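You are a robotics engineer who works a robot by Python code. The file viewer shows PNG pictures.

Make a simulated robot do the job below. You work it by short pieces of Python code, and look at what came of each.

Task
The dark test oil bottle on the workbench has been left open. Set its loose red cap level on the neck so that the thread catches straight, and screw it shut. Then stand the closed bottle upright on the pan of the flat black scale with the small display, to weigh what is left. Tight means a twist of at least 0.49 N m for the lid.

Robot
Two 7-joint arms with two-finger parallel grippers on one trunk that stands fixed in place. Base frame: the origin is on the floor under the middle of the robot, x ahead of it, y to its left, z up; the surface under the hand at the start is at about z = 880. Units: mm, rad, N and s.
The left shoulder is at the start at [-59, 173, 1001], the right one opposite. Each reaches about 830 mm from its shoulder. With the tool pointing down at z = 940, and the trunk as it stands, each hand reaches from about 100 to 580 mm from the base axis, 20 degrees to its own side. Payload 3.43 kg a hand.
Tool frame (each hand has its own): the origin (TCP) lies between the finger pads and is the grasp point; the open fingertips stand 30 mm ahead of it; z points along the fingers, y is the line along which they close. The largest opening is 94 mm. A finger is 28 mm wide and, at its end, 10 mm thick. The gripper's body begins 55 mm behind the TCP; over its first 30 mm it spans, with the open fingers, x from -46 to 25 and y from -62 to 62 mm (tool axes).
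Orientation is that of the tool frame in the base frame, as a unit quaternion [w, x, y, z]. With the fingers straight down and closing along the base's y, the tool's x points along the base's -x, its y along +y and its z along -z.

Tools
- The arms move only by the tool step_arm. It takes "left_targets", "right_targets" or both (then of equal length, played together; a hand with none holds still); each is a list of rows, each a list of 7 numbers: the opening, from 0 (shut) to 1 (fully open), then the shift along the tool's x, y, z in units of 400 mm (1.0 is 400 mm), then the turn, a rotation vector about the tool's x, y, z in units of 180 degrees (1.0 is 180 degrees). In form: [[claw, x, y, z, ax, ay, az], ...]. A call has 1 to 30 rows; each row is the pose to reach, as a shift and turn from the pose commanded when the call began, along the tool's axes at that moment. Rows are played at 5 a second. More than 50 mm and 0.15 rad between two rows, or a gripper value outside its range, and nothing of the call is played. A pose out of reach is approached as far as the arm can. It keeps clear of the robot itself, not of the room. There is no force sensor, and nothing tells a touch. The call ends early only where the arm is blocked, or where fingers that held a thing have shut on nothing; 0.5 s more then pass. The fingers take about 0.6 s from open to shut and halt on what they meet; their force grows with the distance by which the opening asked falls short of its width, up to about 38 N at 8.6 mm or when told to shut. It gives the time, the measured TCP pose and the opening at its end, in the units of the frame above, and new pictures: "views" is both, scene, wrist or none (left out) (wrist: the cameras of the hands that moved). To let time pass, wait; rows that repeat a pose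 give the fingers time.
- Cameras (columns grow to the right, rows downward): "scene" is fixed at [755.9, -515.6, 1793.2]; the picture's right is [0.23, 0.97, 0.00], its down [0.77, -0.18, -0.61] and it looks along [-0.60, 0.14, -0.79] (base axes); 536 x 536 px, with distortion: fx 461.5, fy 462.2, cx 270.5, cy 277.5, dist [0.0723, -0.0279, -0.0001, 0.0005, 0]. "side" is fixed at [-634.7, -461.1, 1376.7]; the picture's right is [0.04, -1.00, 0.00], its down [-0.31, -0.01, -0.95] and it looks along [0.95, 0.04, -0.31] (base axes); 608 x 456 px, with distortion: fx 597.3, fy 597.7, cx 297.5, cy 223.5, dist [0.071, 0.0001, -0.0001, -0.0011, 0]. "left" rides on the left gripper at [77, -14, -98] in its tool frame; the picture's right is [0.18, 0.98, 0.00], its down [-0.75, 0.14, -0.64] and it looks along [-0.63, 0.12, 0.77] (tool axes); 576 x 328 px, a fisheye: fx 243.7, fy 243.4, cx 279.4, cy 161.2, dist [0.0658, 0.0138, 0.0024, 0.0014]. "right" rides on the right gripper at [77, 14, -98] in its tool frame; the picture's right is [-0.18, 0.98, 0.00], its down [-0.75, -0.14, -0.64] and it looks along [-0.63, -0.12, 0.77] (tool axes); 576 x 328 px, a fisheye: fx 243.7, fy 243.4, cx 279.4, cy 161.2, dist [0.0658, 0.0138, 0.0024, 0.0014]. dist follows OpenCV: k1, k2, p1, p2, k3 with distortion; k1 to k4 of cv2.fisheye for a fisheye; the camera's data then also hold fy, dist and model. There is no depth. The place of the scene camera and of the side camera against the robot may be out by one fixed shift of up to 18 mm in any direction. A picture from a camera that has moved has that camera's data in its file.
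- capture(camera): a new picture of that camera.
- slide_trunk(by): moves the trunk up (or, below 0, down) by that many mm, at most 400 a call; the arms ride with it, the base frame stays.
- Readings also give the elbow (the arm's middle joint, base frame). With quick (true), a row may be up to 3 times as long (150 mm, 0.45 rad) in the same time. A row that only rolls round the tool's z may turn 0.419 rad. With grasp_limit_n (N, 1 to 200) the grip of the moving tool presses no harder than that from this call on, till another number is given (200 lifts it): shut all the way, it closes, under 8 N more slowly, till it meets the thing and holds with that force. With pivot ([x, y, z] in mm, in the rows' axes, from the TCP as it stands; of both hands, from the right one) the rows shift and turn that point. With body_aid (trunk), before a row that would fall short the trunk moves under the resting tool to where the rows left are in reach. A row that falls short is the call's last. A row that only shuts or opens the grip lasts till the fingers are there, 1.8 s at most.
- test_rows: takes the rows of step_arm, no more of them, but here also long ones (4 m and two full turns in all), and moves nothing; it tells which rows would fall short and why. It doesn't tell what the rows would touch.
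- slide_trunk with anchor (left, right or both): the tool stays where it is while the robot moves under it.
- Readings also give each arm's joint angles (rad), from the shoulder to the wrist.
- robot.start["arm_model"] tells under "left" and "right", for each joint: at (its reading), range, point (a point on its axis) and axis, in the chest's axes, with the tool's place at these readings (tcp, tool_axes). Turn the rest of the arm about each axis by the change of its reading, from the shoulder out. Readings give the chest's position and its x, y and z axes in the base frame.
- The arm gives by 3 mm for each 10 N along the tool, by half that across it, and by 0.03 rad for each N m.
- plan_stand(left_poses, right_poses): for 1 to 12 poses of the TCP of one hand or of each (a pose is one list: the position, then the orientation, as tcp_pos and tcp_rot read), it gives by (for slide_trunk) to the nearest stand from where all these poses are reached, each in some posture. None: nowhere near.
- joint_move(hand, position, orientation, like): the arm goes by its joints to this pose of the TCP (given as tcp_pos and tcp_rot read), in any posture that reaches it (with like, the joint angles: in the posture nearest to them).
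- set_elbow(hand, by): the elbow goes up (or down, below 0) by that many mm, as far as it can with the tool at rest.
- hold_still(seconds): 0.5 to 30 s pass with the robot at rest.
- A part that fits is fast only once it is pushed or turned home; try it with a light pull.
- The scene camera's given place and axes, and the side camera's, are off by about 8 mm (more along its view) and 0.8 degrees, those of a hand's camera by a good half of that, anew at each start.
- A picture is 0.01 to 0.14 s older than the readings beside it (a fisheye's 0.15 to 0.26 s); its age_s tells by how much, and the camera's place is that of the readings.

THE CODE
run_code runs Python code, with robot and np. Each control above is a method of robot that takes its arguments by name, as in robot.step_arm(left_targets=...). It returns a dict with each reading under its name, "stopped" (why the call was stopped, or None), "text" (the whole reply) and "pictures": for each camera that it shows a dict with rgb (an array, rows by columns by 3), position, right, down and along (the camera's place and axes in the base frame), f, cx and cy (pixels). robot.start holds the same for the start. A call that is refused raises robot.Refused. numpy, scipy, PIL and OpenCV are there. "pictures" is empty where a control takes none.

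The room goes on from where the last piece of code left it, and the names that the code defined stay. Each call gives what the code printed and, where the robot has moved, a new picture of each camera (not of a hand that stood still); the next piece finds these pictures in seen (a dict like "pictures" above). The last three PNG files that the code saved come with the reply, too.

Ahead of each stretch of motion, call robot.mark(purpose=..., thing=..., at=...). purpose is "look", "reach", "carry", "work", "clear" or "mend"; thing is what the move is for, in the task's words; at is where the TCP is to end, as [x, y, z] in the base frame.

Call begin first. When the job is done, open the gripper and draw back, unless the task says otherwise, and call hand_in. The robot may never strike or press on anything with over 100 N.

Request:
begin()

```text
The code runs in /workdir/runs/start0.
clock: 0.0
left_tcp_pos: [296.0, -28.3, 1214.1]
left_tcp_rot: [0.0, 0.0, 1.0, 0.001]
left_width: 94.0
left_joint angles: [-1.077, 0.45, -0.36, 0.949, -0.213, 1.888, 0.66]
left_elbow: [76.3, 132.3, 1293.6]
right_tcp_pos: [243.1, -353.8, 1214.1]
right_tcp_rot: [0.001, 0.0, 1.0, 0.0]
right_width: 94.0
right_joint angles: [1.031, -0.209, 0.707, 1.237, -0.148, 1.806, -0.398]
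right_elbow: [-14.4, -243.3, 1316.9]
trunk travel left (down, up): [-278.0, 58.0]
chest position: [-87.1, 0.1, 1005.3]
chest axes: [[0.9895, 0.0, -0.1448], [0.0, 1.0, 0.0], [0.1448, 0.0, 0.9895]]
at 0 s; pictures: scene, right, left, side
```

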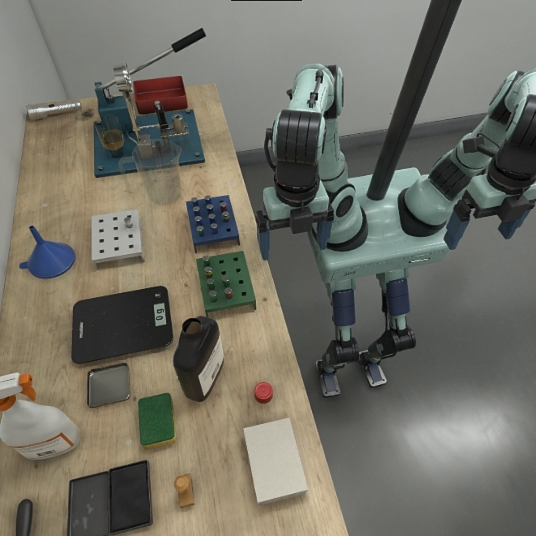

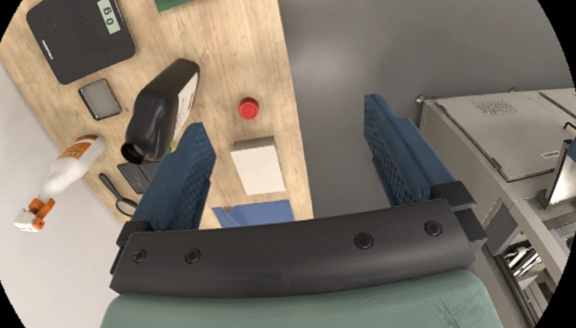

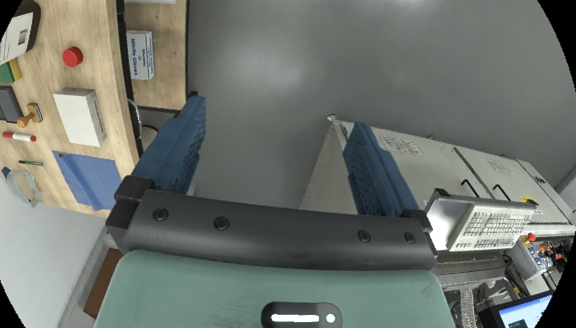

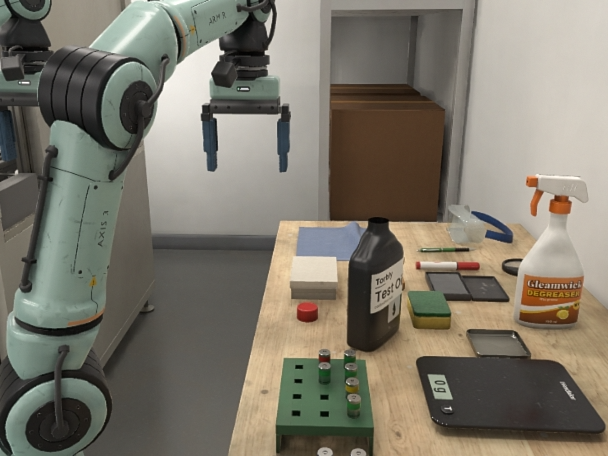

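```python
import cv2, json
from PIL import Image
S=robot.start
print(S.keys())
for k,v in S['pictures'].items():
    print(k,{a:(b if a!='rgb' else b.shape) for a,b in v.items()})
print(json.dumps(S['arm_model']) if 'arm_model' in S else None)
def crop(pic,box,sc,name):
    im=Image.fromarray(pic['rgb'] if isinstance(pic,dict) else pic).crop(box)
    im=im.resize((im.width*sc,im.height*sc),Image.BICUBIC); im.save(name)
P=S['pictures']
crop(P['scene'],(50,260,310,460),5,'a.png')
crop(P['side'],(270,190,608,456),4,'b.png')
crop(P['right'],(20,0,320,220),4,'c.png')
```

```text
dict_keys(['stopped', 'text', 'clock', 'left_tcp_pos', 'left_tcp_rot', 'left_width', 'left_joint angles', 'left_elbow', 'right_tcp_pos', 'right_tcp_rot', 'right_width', 'right_joint angles', 'right_elbow', 'trunk travel left (down, up)', 'chest position', 'chest axes', 'pictures', 'arm_model'])
scene {'position': array([ 755.9, -515.6, 1793.2]), 'right': array([0.2264, 0.974 , 0.    ]), 'down': array([ 0.769 , -0.1787, -0.6138]), 'along': array([-0.5979,  0.139 , -0.7895]), 'f': 461.5, 'cx': 270.5, 'cy': 277.5, 'fy': 462.2, 'dist': array([ 0.0723, -0.0279, -0.0001,  0.0005,  0.    ]), 'model': 'radial', 'age_s': 0.093, 'rgb': (536, 536, 3)}
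right {'position': array([ 165.9, -338.9, 1312.1]), 'right': array([ 1.850e-01,  9.827e-01, -6.000e-04]), 'down': array([ 0.7533, -0.1415,  0.6422]), 'along': array([ 0.631 , -0.1193, -0.7666]), 'f': 243.7, 'cx': 279.4, 'cy': 161.2, 'fy': 243.4, 'dist': array([0.0658, 0.0138, 0.0024, 0.0014]), 'model': 'fisheye', 'age_s': 0.258, 'rgb': (328, 576, 3)}
left {'position': array([ 219.6,  -42.3, 1311.6]), 'right': array([-1.851e-01,  9.827e-01, -4.000e-04]), 'down': array([0.7542, 0.1422, 0.6412]), 'along': array([ 0.6301,  0.1184, -0.7675]), 'f': 243.7, 'cx': 279.4, 'cy': 161.2, 'fy': 243.4, 'dist': array([0.0658, 0.0138, 0.0024, 0.0014]), 'model': 'fisheye', 'age_s': 0.18, 'rgb': (328, 576, 3)}
side {'position': array([-634.7, -461.1, 1376.7]), 'right': array([ 0.0437, -0.999 ,  0.    ]), 'down': array([-0.3122, -0.0136, -0.9499]), 'along': array([ 0.949 ,  0.0415, -0.3125]), 'f': 597.3, 'cx': 297.5, 'cy': 223.5, 'fy': 597.7, 'dist': array([ 0.071 ,  0.0001, -0.0001, -0.0011,  0.    ]), 'model': 'radial', 'age_s': 0.113, 'rgb': (456, 608, 3)}
{"left": {"at": [-1.07704, 0.44942, -0.35971, 0.94963, -0.21276, 1.88897, 0.66061], "range": [[-2.25147, 2.25147], [-1.46608, 2.05949], [-2.56563, 2.56563], [0.03491, 2.56563], [-2.86234, 2.86234], [-2.00713, 2.00713], [-3.00197, 3.00197]], "point": [[30.0, 119.2, -148.5], [30.0, 173.4, 0.0], [49.9, 168.6, 94.5], [121.6, 133.0, 308.5], [179.2, 90.2, 380.4], [320.2, -27.7, 465.1], [330.4, -27.7, 395.9]], "axis": [[0.0, 0.3429, 0.9394], [0.8805, 0.4453, -0.1625], [-0.2059, 0.0505, -0.9773], [0.6739, 0.7315, -0.1042], [-0.6969, 0.5824, -0.4186], [0.6069, 0.7899, 0.0886], [-0.1451, 0.0004, 0.9894]], "slides": [false, false, false, false, false, false, false], "tcp": [350.0, -27.8, 262.3], "tool_axes": [[-0.9894, -0.0004, -0.1451], [-0.0003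, 1.0, -0.0005], [0.1451, -0.0004, -0.9894]]}, "right": {"at": [1.03166, -0.20874, 0.70721, 1.23726, -0.14905, 1.80676, -0.39724], "range": [[-2.25147, 2.25147], [-1.46608, 2.05949], [-2.56563, 2.56563], [0.03491, 2.56563], [-2.86234, 2.86234], [-2.00713, 2.00713], [-3.00197, 3.00197]], "point": [[30.0, -119.2, -148.5], [30.0, -173.4, 0.0], [19.7, -189.7, 94.8], [29.0, -239.8, 317.5], [95.7, -277.3, 384.3], [268.3, -353.6, 457.6], [278.5, -353.5, 388.3]], "axis": [[0.0, 0.3429, -0.9394], [0.8582, 0.4822, 0.176], [-0.1064, -0.1683, 0.98], [0.3261, 0.9252, 0.1943], [0.8527, -0.3766, 0.362], [0.3831, 0.922, 0.0568], [0.146, 0.0003, -0.9893]], "slides": [false, false, false, false, false, false, false], "tcp": [298.3, -353.5, 254.8], "tool_axes": [[-0.9893, 0.0004, -0.146], [0.0004, 1.0, 0.0004], [0.146, 0.0003, -0.9893]]}}
at 0 s; pictures: a.png, b.png, c.png
```

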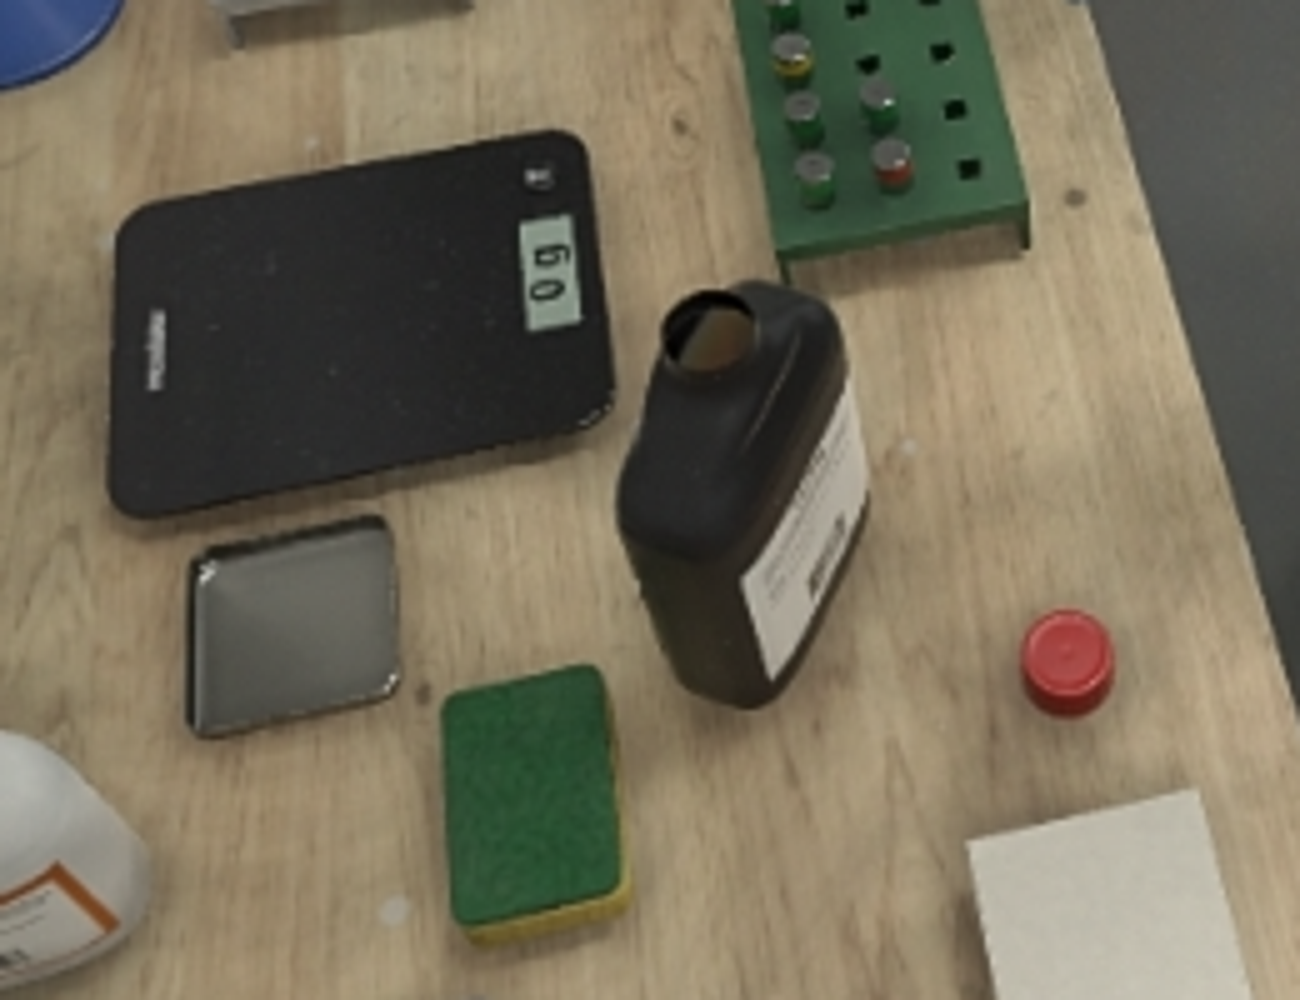

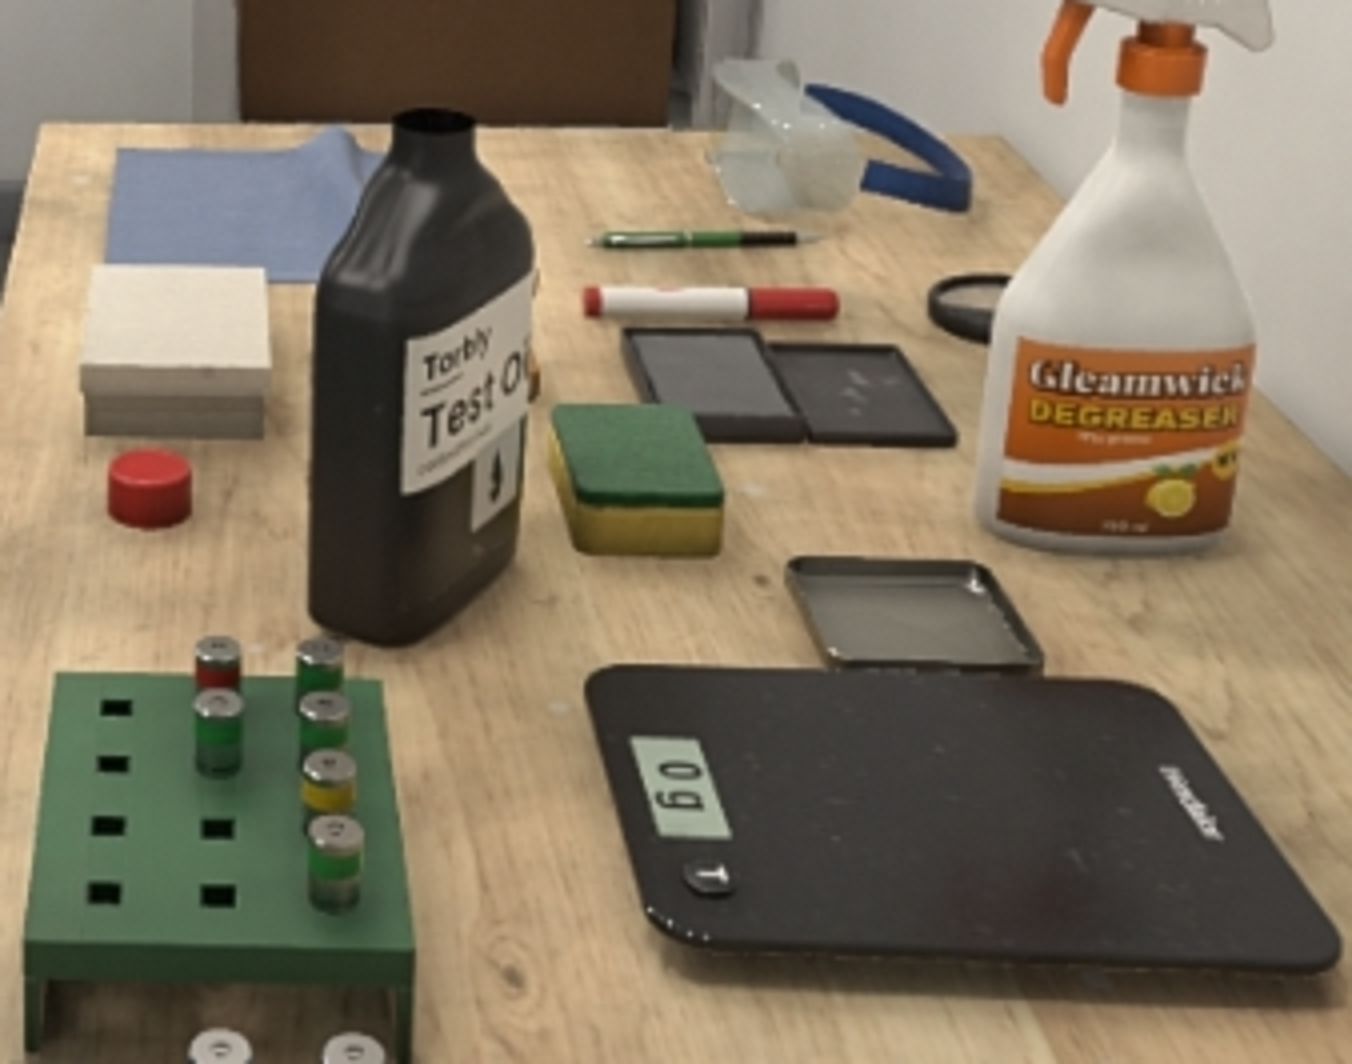

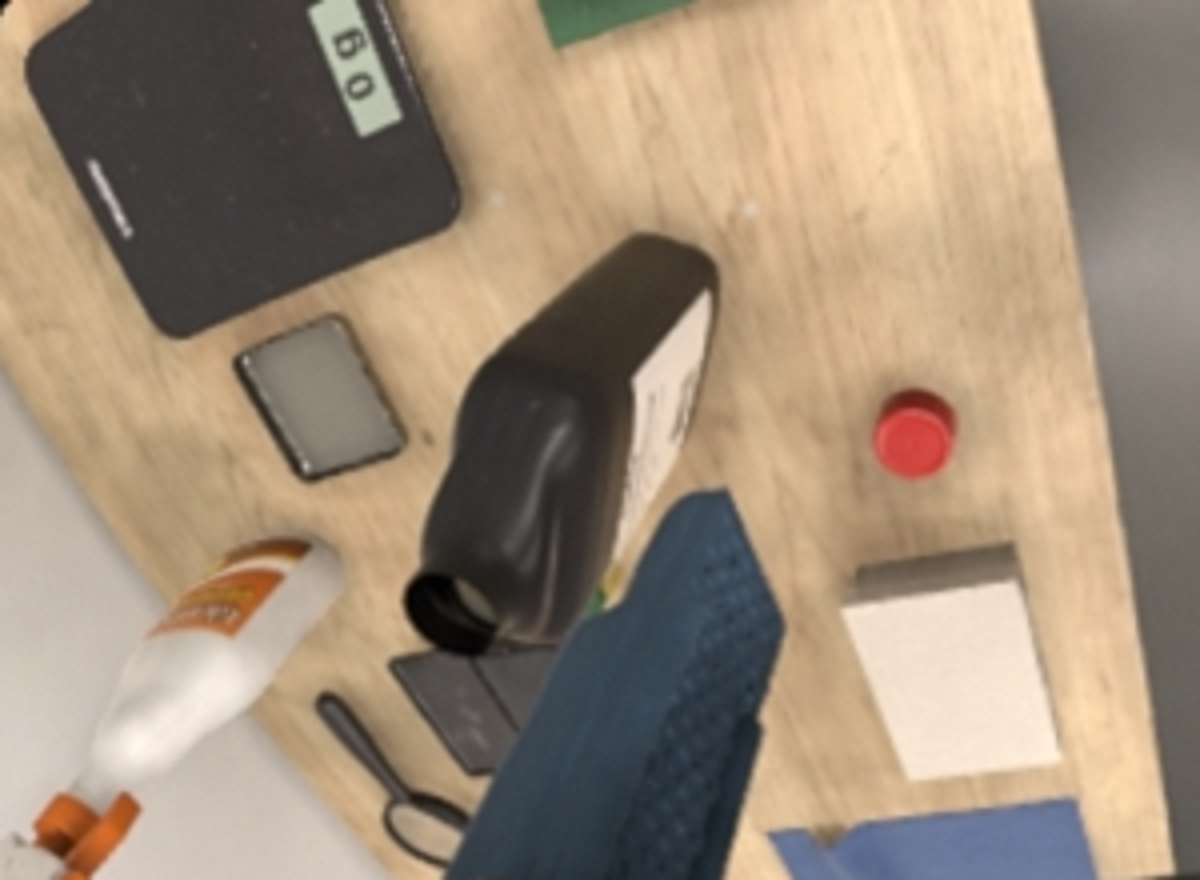

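```python
from scipy.spatial.transform import Rotation as Rot
from scipy.optimize import least_squares
np.set_printoptions(precision=2,suppress=True,linewidth=150)
def KD(c): return np.array([[c['f'],0,c['cx']],[0,c['fy'],c['cy']],[0,0,1.]]),np.array(c['dist'],float)
def RC(c):
    M=np.array([c['right'],c['down'],c['along']],float).T
    u,_,vt=np.linalg.svd(M); return u@vt
def ray(c,uv):
    K,D=KD(c); p=np.array(uv,float).reshape(1,1,2)
    n=(cv2.fisheye.undistortPoints(p,K,D) if c['model']=='fisheye' else cv2.undistortPoints(p,K,D)).ravel()
    d=RC(c)@np.array([n[0],n[1],1]); return np.array(c['position'],float),d/np.linalg.norm(d)
def proj(c,X):
    K,D=KD(c); X=np.array(X,float).reshape(-1,3); Y=((X-c['position'])@RC(c)).reshape(-1,1,3)
    if c['model']=='fisheye': p,_=cv2.fisheye.projectPoints(Y,np.zeros(3),np.zeros(3),K,D)
    else: p,_=cv2.projectPoints(Y,np.zeros(3),np.zeros(3),K,D)
    return p.reshape(-1,2)
def onz(c,uv,z):
    o,d=ray(c,uv); return o+d*(z-o[2])/d[2]
def tri(obs):
    A=np.zeros((3,3));b=np.zeros(3);rs=[ray(c,uv) for c,uv in obs]
    for o,d in rs:
        M=np.eye(3)-np.outer(d,d);A+=M;b+=M@o
    X=np.linalg.solve(A,b)
    return X,np.array([np.linalg.norm(np.cross(X-o,d)) for o,d in rs])
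def un(box,sc): return lambda u,v:(box[0]+(u+.5)/sc-.5,box[1]+(v+.5)/sc-.5)
A=un((50,260),5);B=un((270,190),4);C=un((20,0),4)
sc,sd,rc,lc=P['scene'],P['side'],P['right'],P['left']
print('cap top',tri([(sc,A(1067,654)),(sd,B(150,467)),(rc,C(913,442))]))
print('neck',tri([(sc,A(709,331)),(sd,B(434,121)),(rc,C(447,613))]))
print('spot',tri([(sc,A(910,445)),(sd,B(254,647)),(rc,C(750,209))]))
print('knot',tri([(sc,A(423,692)),(sd,B(762,580)),(rc,C(428,437))]))
print('disp',tri([(sc,A(528,332)),(sd,B(697,739)),(rc,C(361,138))]))
print('disp2',tri([(sc,A(581,324)),(sd,B(631,738)),(rc,C(403,119))]))
print('box',tri([(sc,A(969,842)),(sd,B(270,367)),(rc,C(842,609))]))
print('box',tri([(sc,A(1198,792)),(sd,B(81,365)),(rc,C(1018,579))]))
crop(P['left'],(0,0,200,220),5,'a.png')
crop(P['scene'],(0,0,536,536),3,'b.png')
crop(P['side'],(0,0,608,456),2,'c.png')
```

```text
cap top (array([ 363.76, -437.9 ,  894.14]), array([4.64, 6.44, 7.68]))
neck (array([ 296.68, -554.18, 1084.83]), array([2.21, 6.91, 6.79]))
spot (array([ 241.96, -484.61,  872.71]), array([4.97, 6.11, 7.79]))
knot (array([ 308.47, -703.15,  874.49]), array([3.81, 6.55, 8.08]))
disp (array([ 153.31, -645.97,  890.73]), array([3.85, 5.63, 7.23]))
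disp2 (array([ 153.54, -622.05,  889.52]), array([3.56, 5.16, 6.58]))
box (array([ 438.08, -493.36,  914.5 ]), array([4.37, 8.05, 9.24]))
box (array([ 438.44, -401.84,  912.71]), array([4.61, 7.36, 8.64]))
at 0 s; pictures: a.png, b.png, c.png
```

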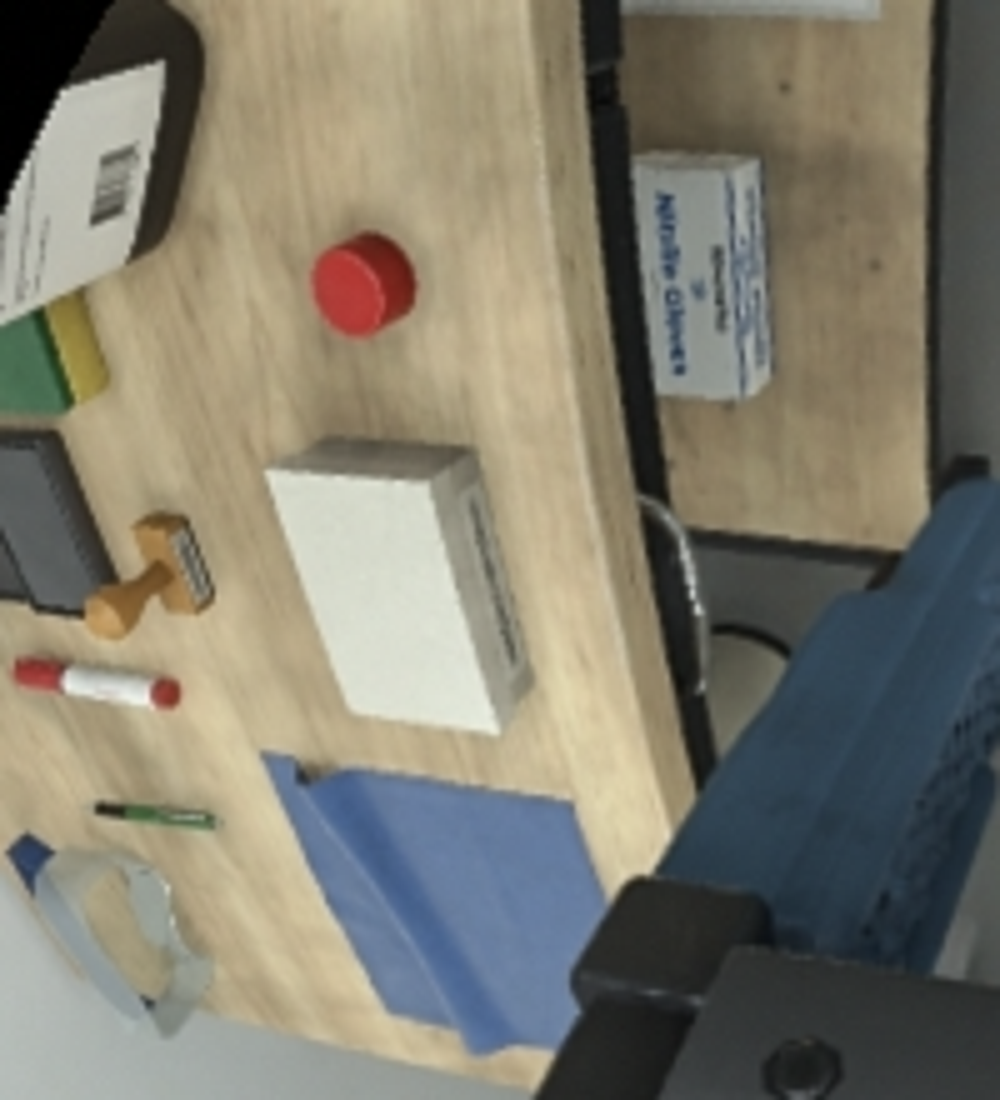

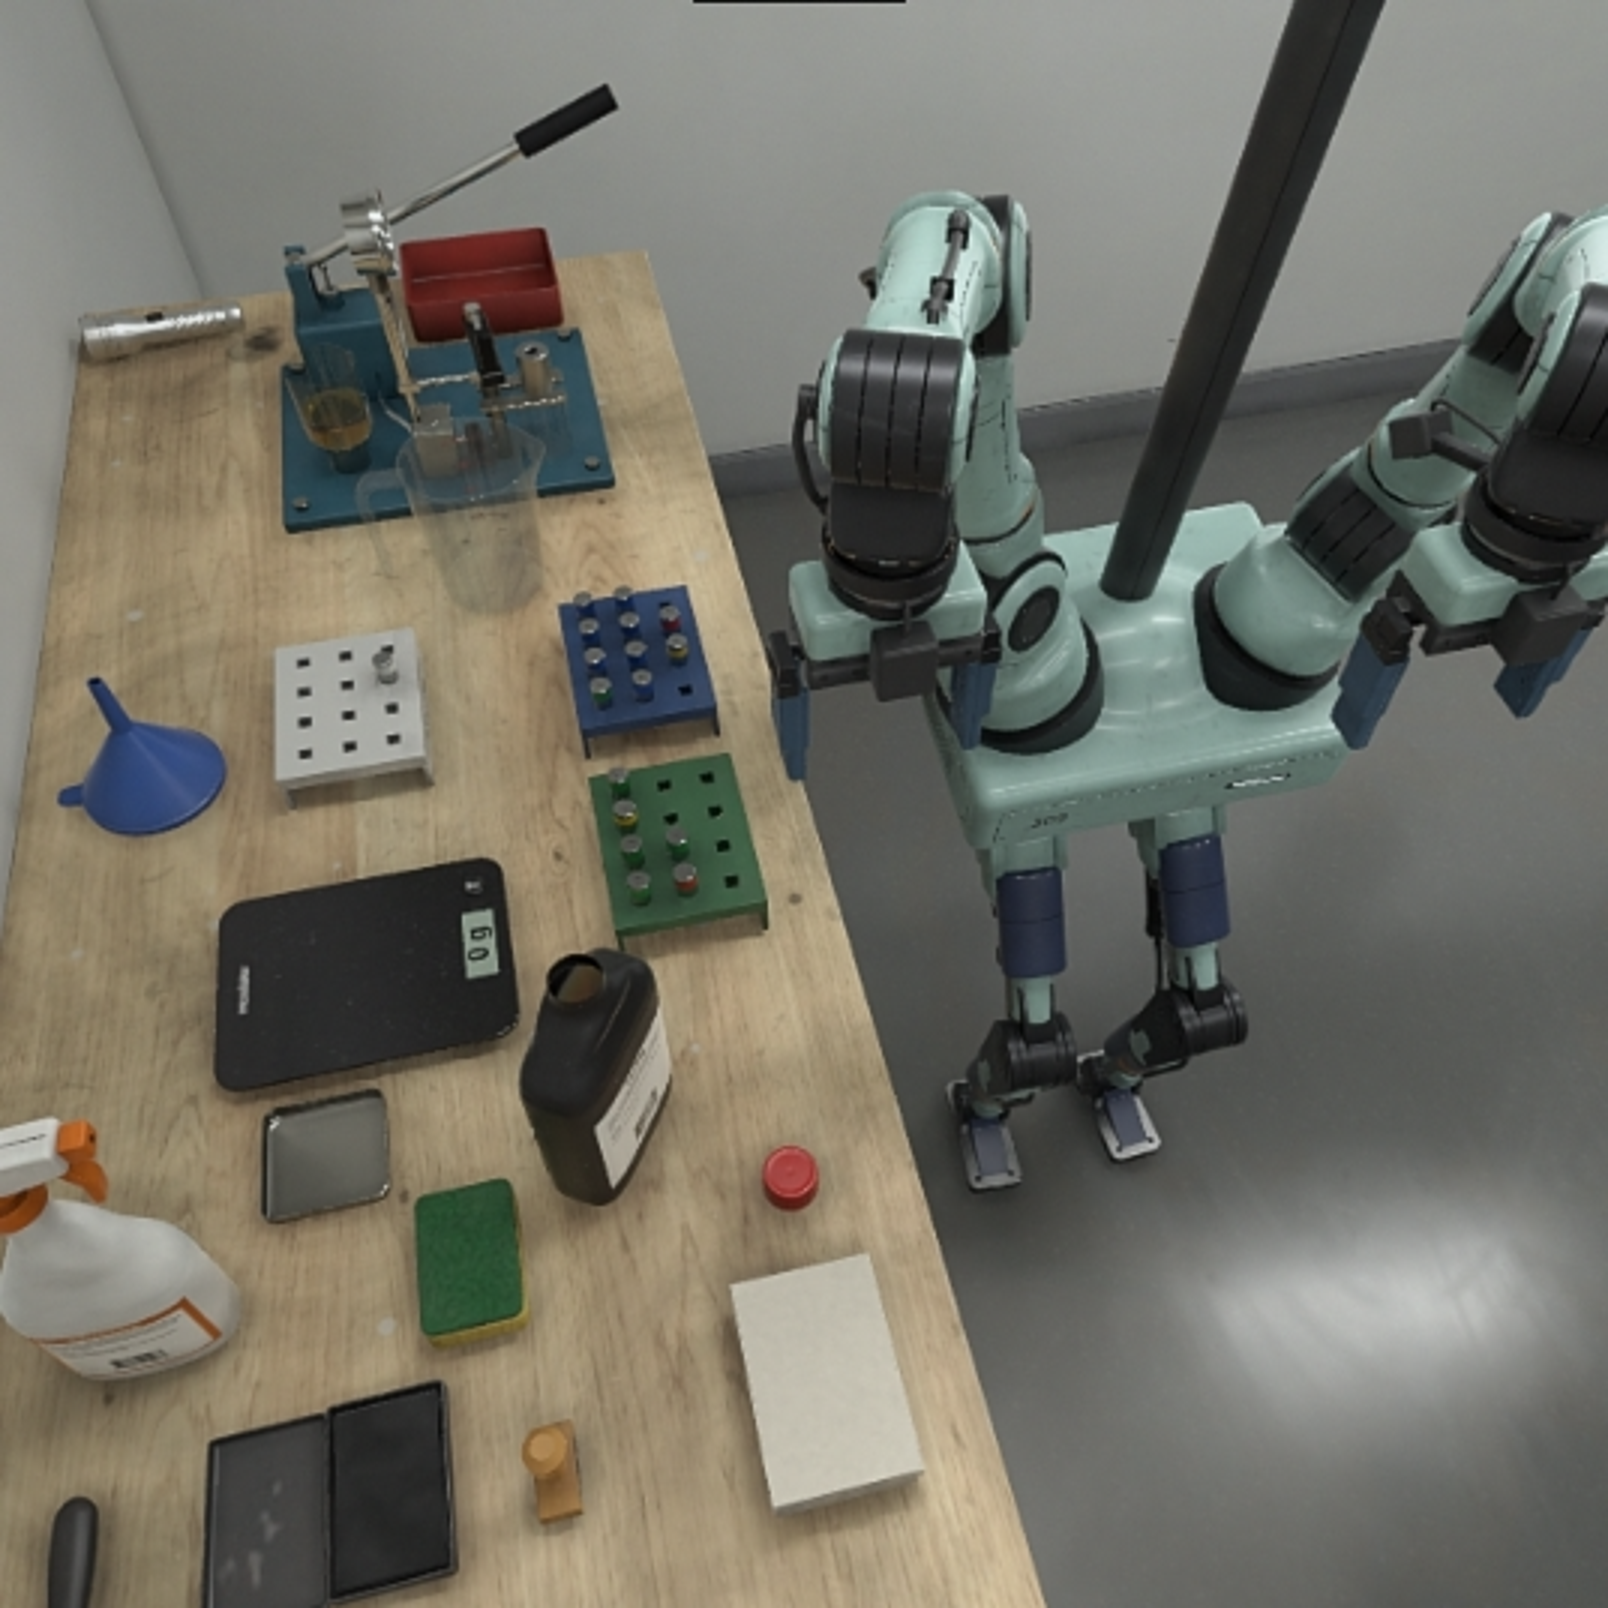

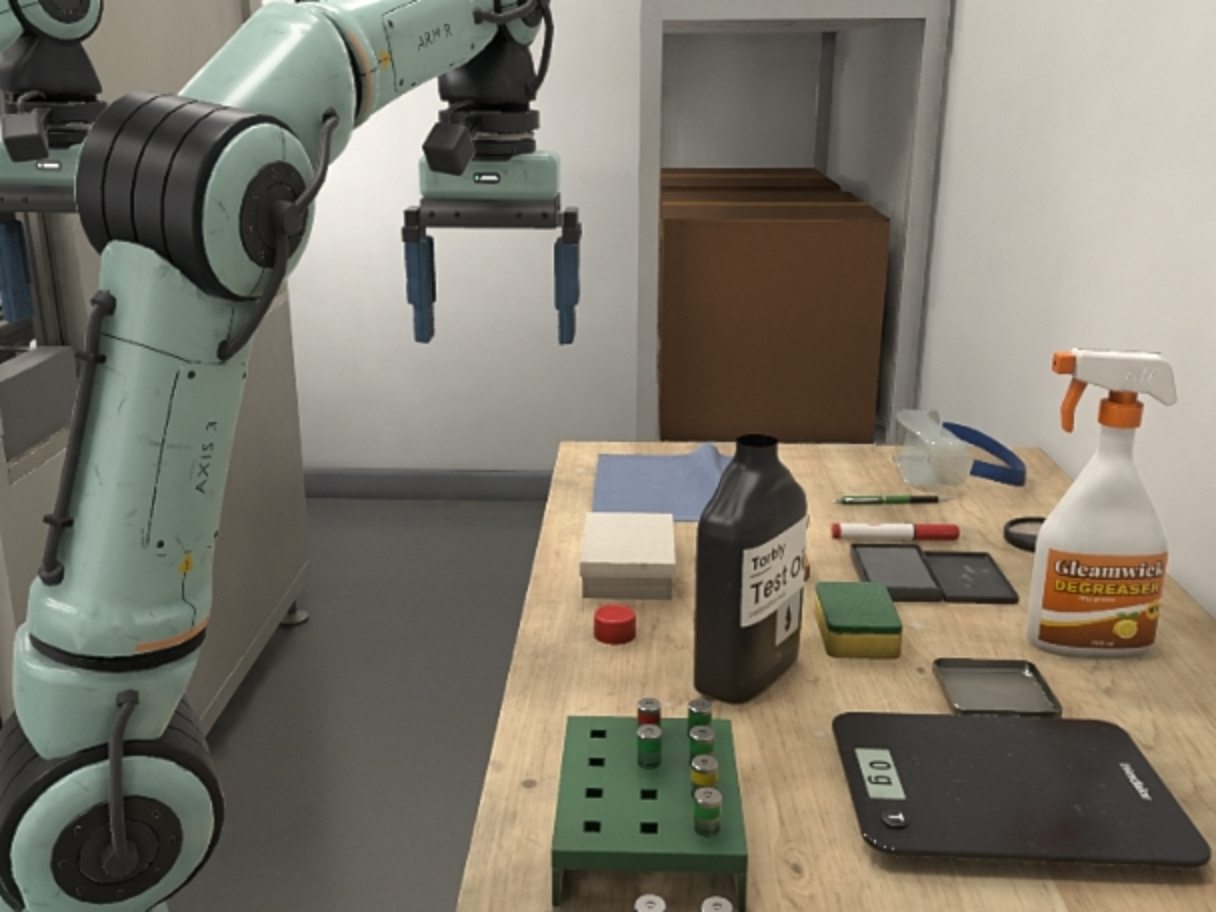

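```python
from PIL import ImageDraw
def q2R(q): return Rot.from_quat([q[1],q[2],q[3],q[0]]).as_matrix()
def R2q(R):
    q=Rot.from_matrix(R).as_quat(); return [float(q[3]),float(q[0]),float(q[1]),float(q[2])]
def pose(r,h): return np.array(r[h+'_tcp_pos'],float),q2R(r[h+'_tcp_rot'])
def view(pic,box,s,name=None,pts=None,lines=None,gamma=1.0):
    a=pic['rgb']
    if gamma!=1: a=(255*(a/255.)**gamma).astype(np.uint8)
    im=Image.fromarray(a).crop(box); im=im.resize((im.width*s,im.height*s),Image.BICUBIC); d=ImageDraw.Draw(im)
    f=lambda p:((p[0]-box[0]+.5)*s-.5,(p[1]-box[1]+.5)*s-.5)
    for p in (pts if pts is not None else []):
        x,y=f(p); d.ellipse((x-2,y-2,x+2,y+2),fill=(255,255,0))
    for L in (lines or []): d.line([f(p) for p in L],fill=(0,255,255),width=1)
    if name: im.save(name)
    return im
def tips(r,h):
    p,R=pose(r,h); w=r[h+'_width']/2; out=[]
    for s in(-1,1):
        out.append(np.array([p+R@np.array([x,s*y,30]) for x,y in[(-14,w),(14,w),(14,w+10),(-14,w+10),(-14,w)]]))
    return out
view(sd,(190,50,310,190),9,'a.png',lines=[proj(sd,t) for t in tips(S,'right')])
view(sc,(245,170,536,280),5,'b.png',lines=[proj(sc,t) for t in tips(S,'right')+tips(S,'left')])
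view(rc,(100,60,500,260),4,'c.png',lines=[proj(rc,t) for t in tips(S,'right')])
```

```text
at 0 s; pictures: a.png, b.png, c.png
```

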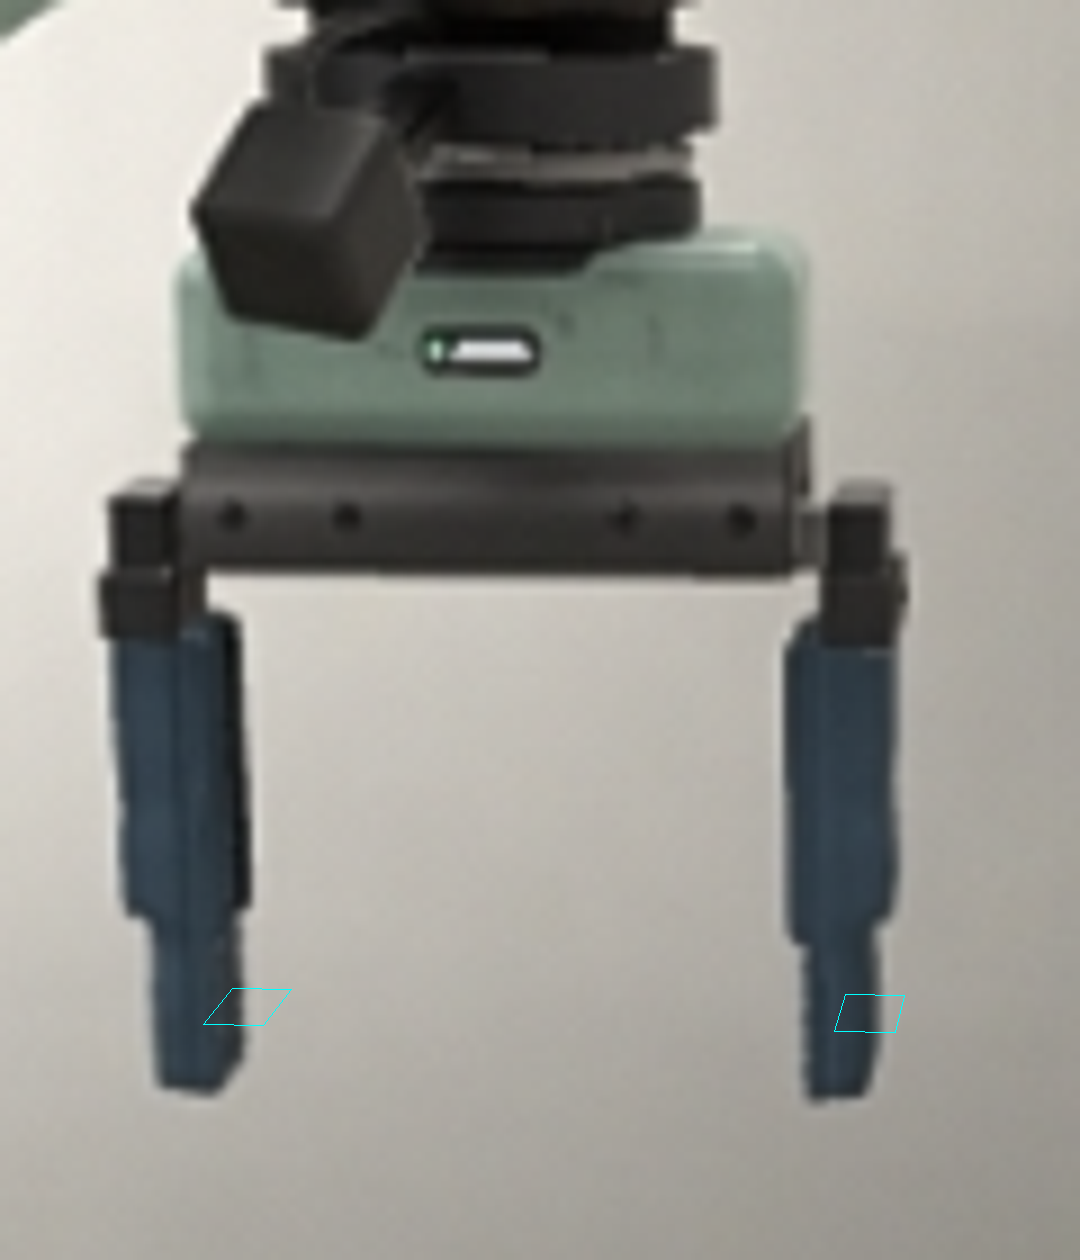

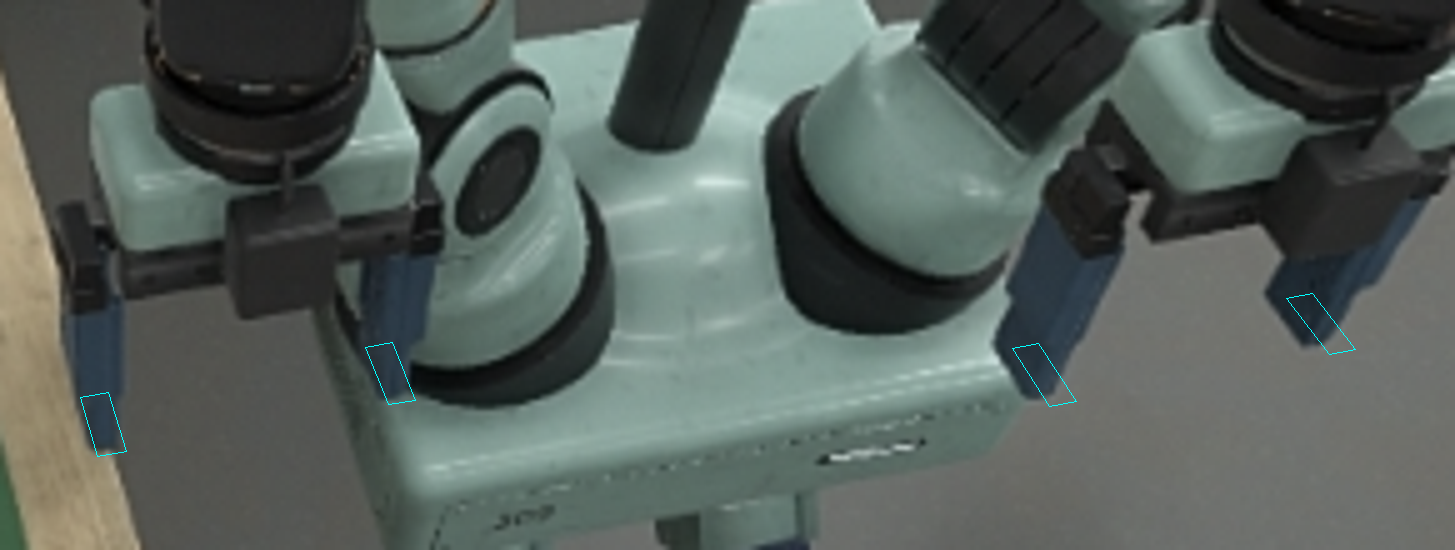

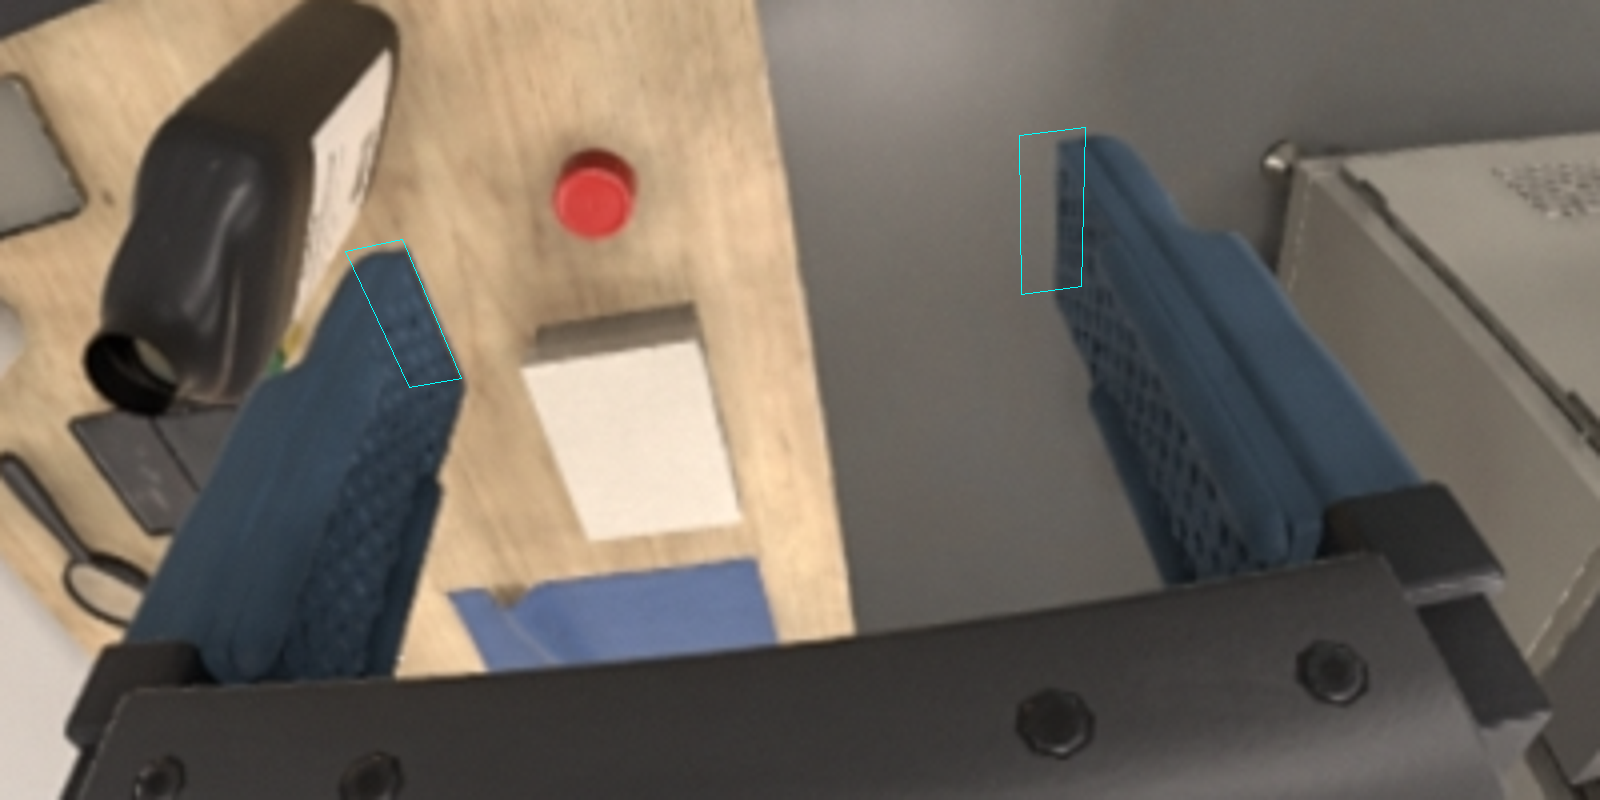

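```python
view(lc,(100,60,500,260),4,'a.png',lines=[proj(lc,t) for t in tips(S,'left')])
view(rc,(100,40,300,210),7,'b.png',gamma=0.7)
view(sc,(150,300,320,510),7,'c.png',gamma=0.7)
```

```text
at 0 s; pictures: a.png, b.png, c.png
```

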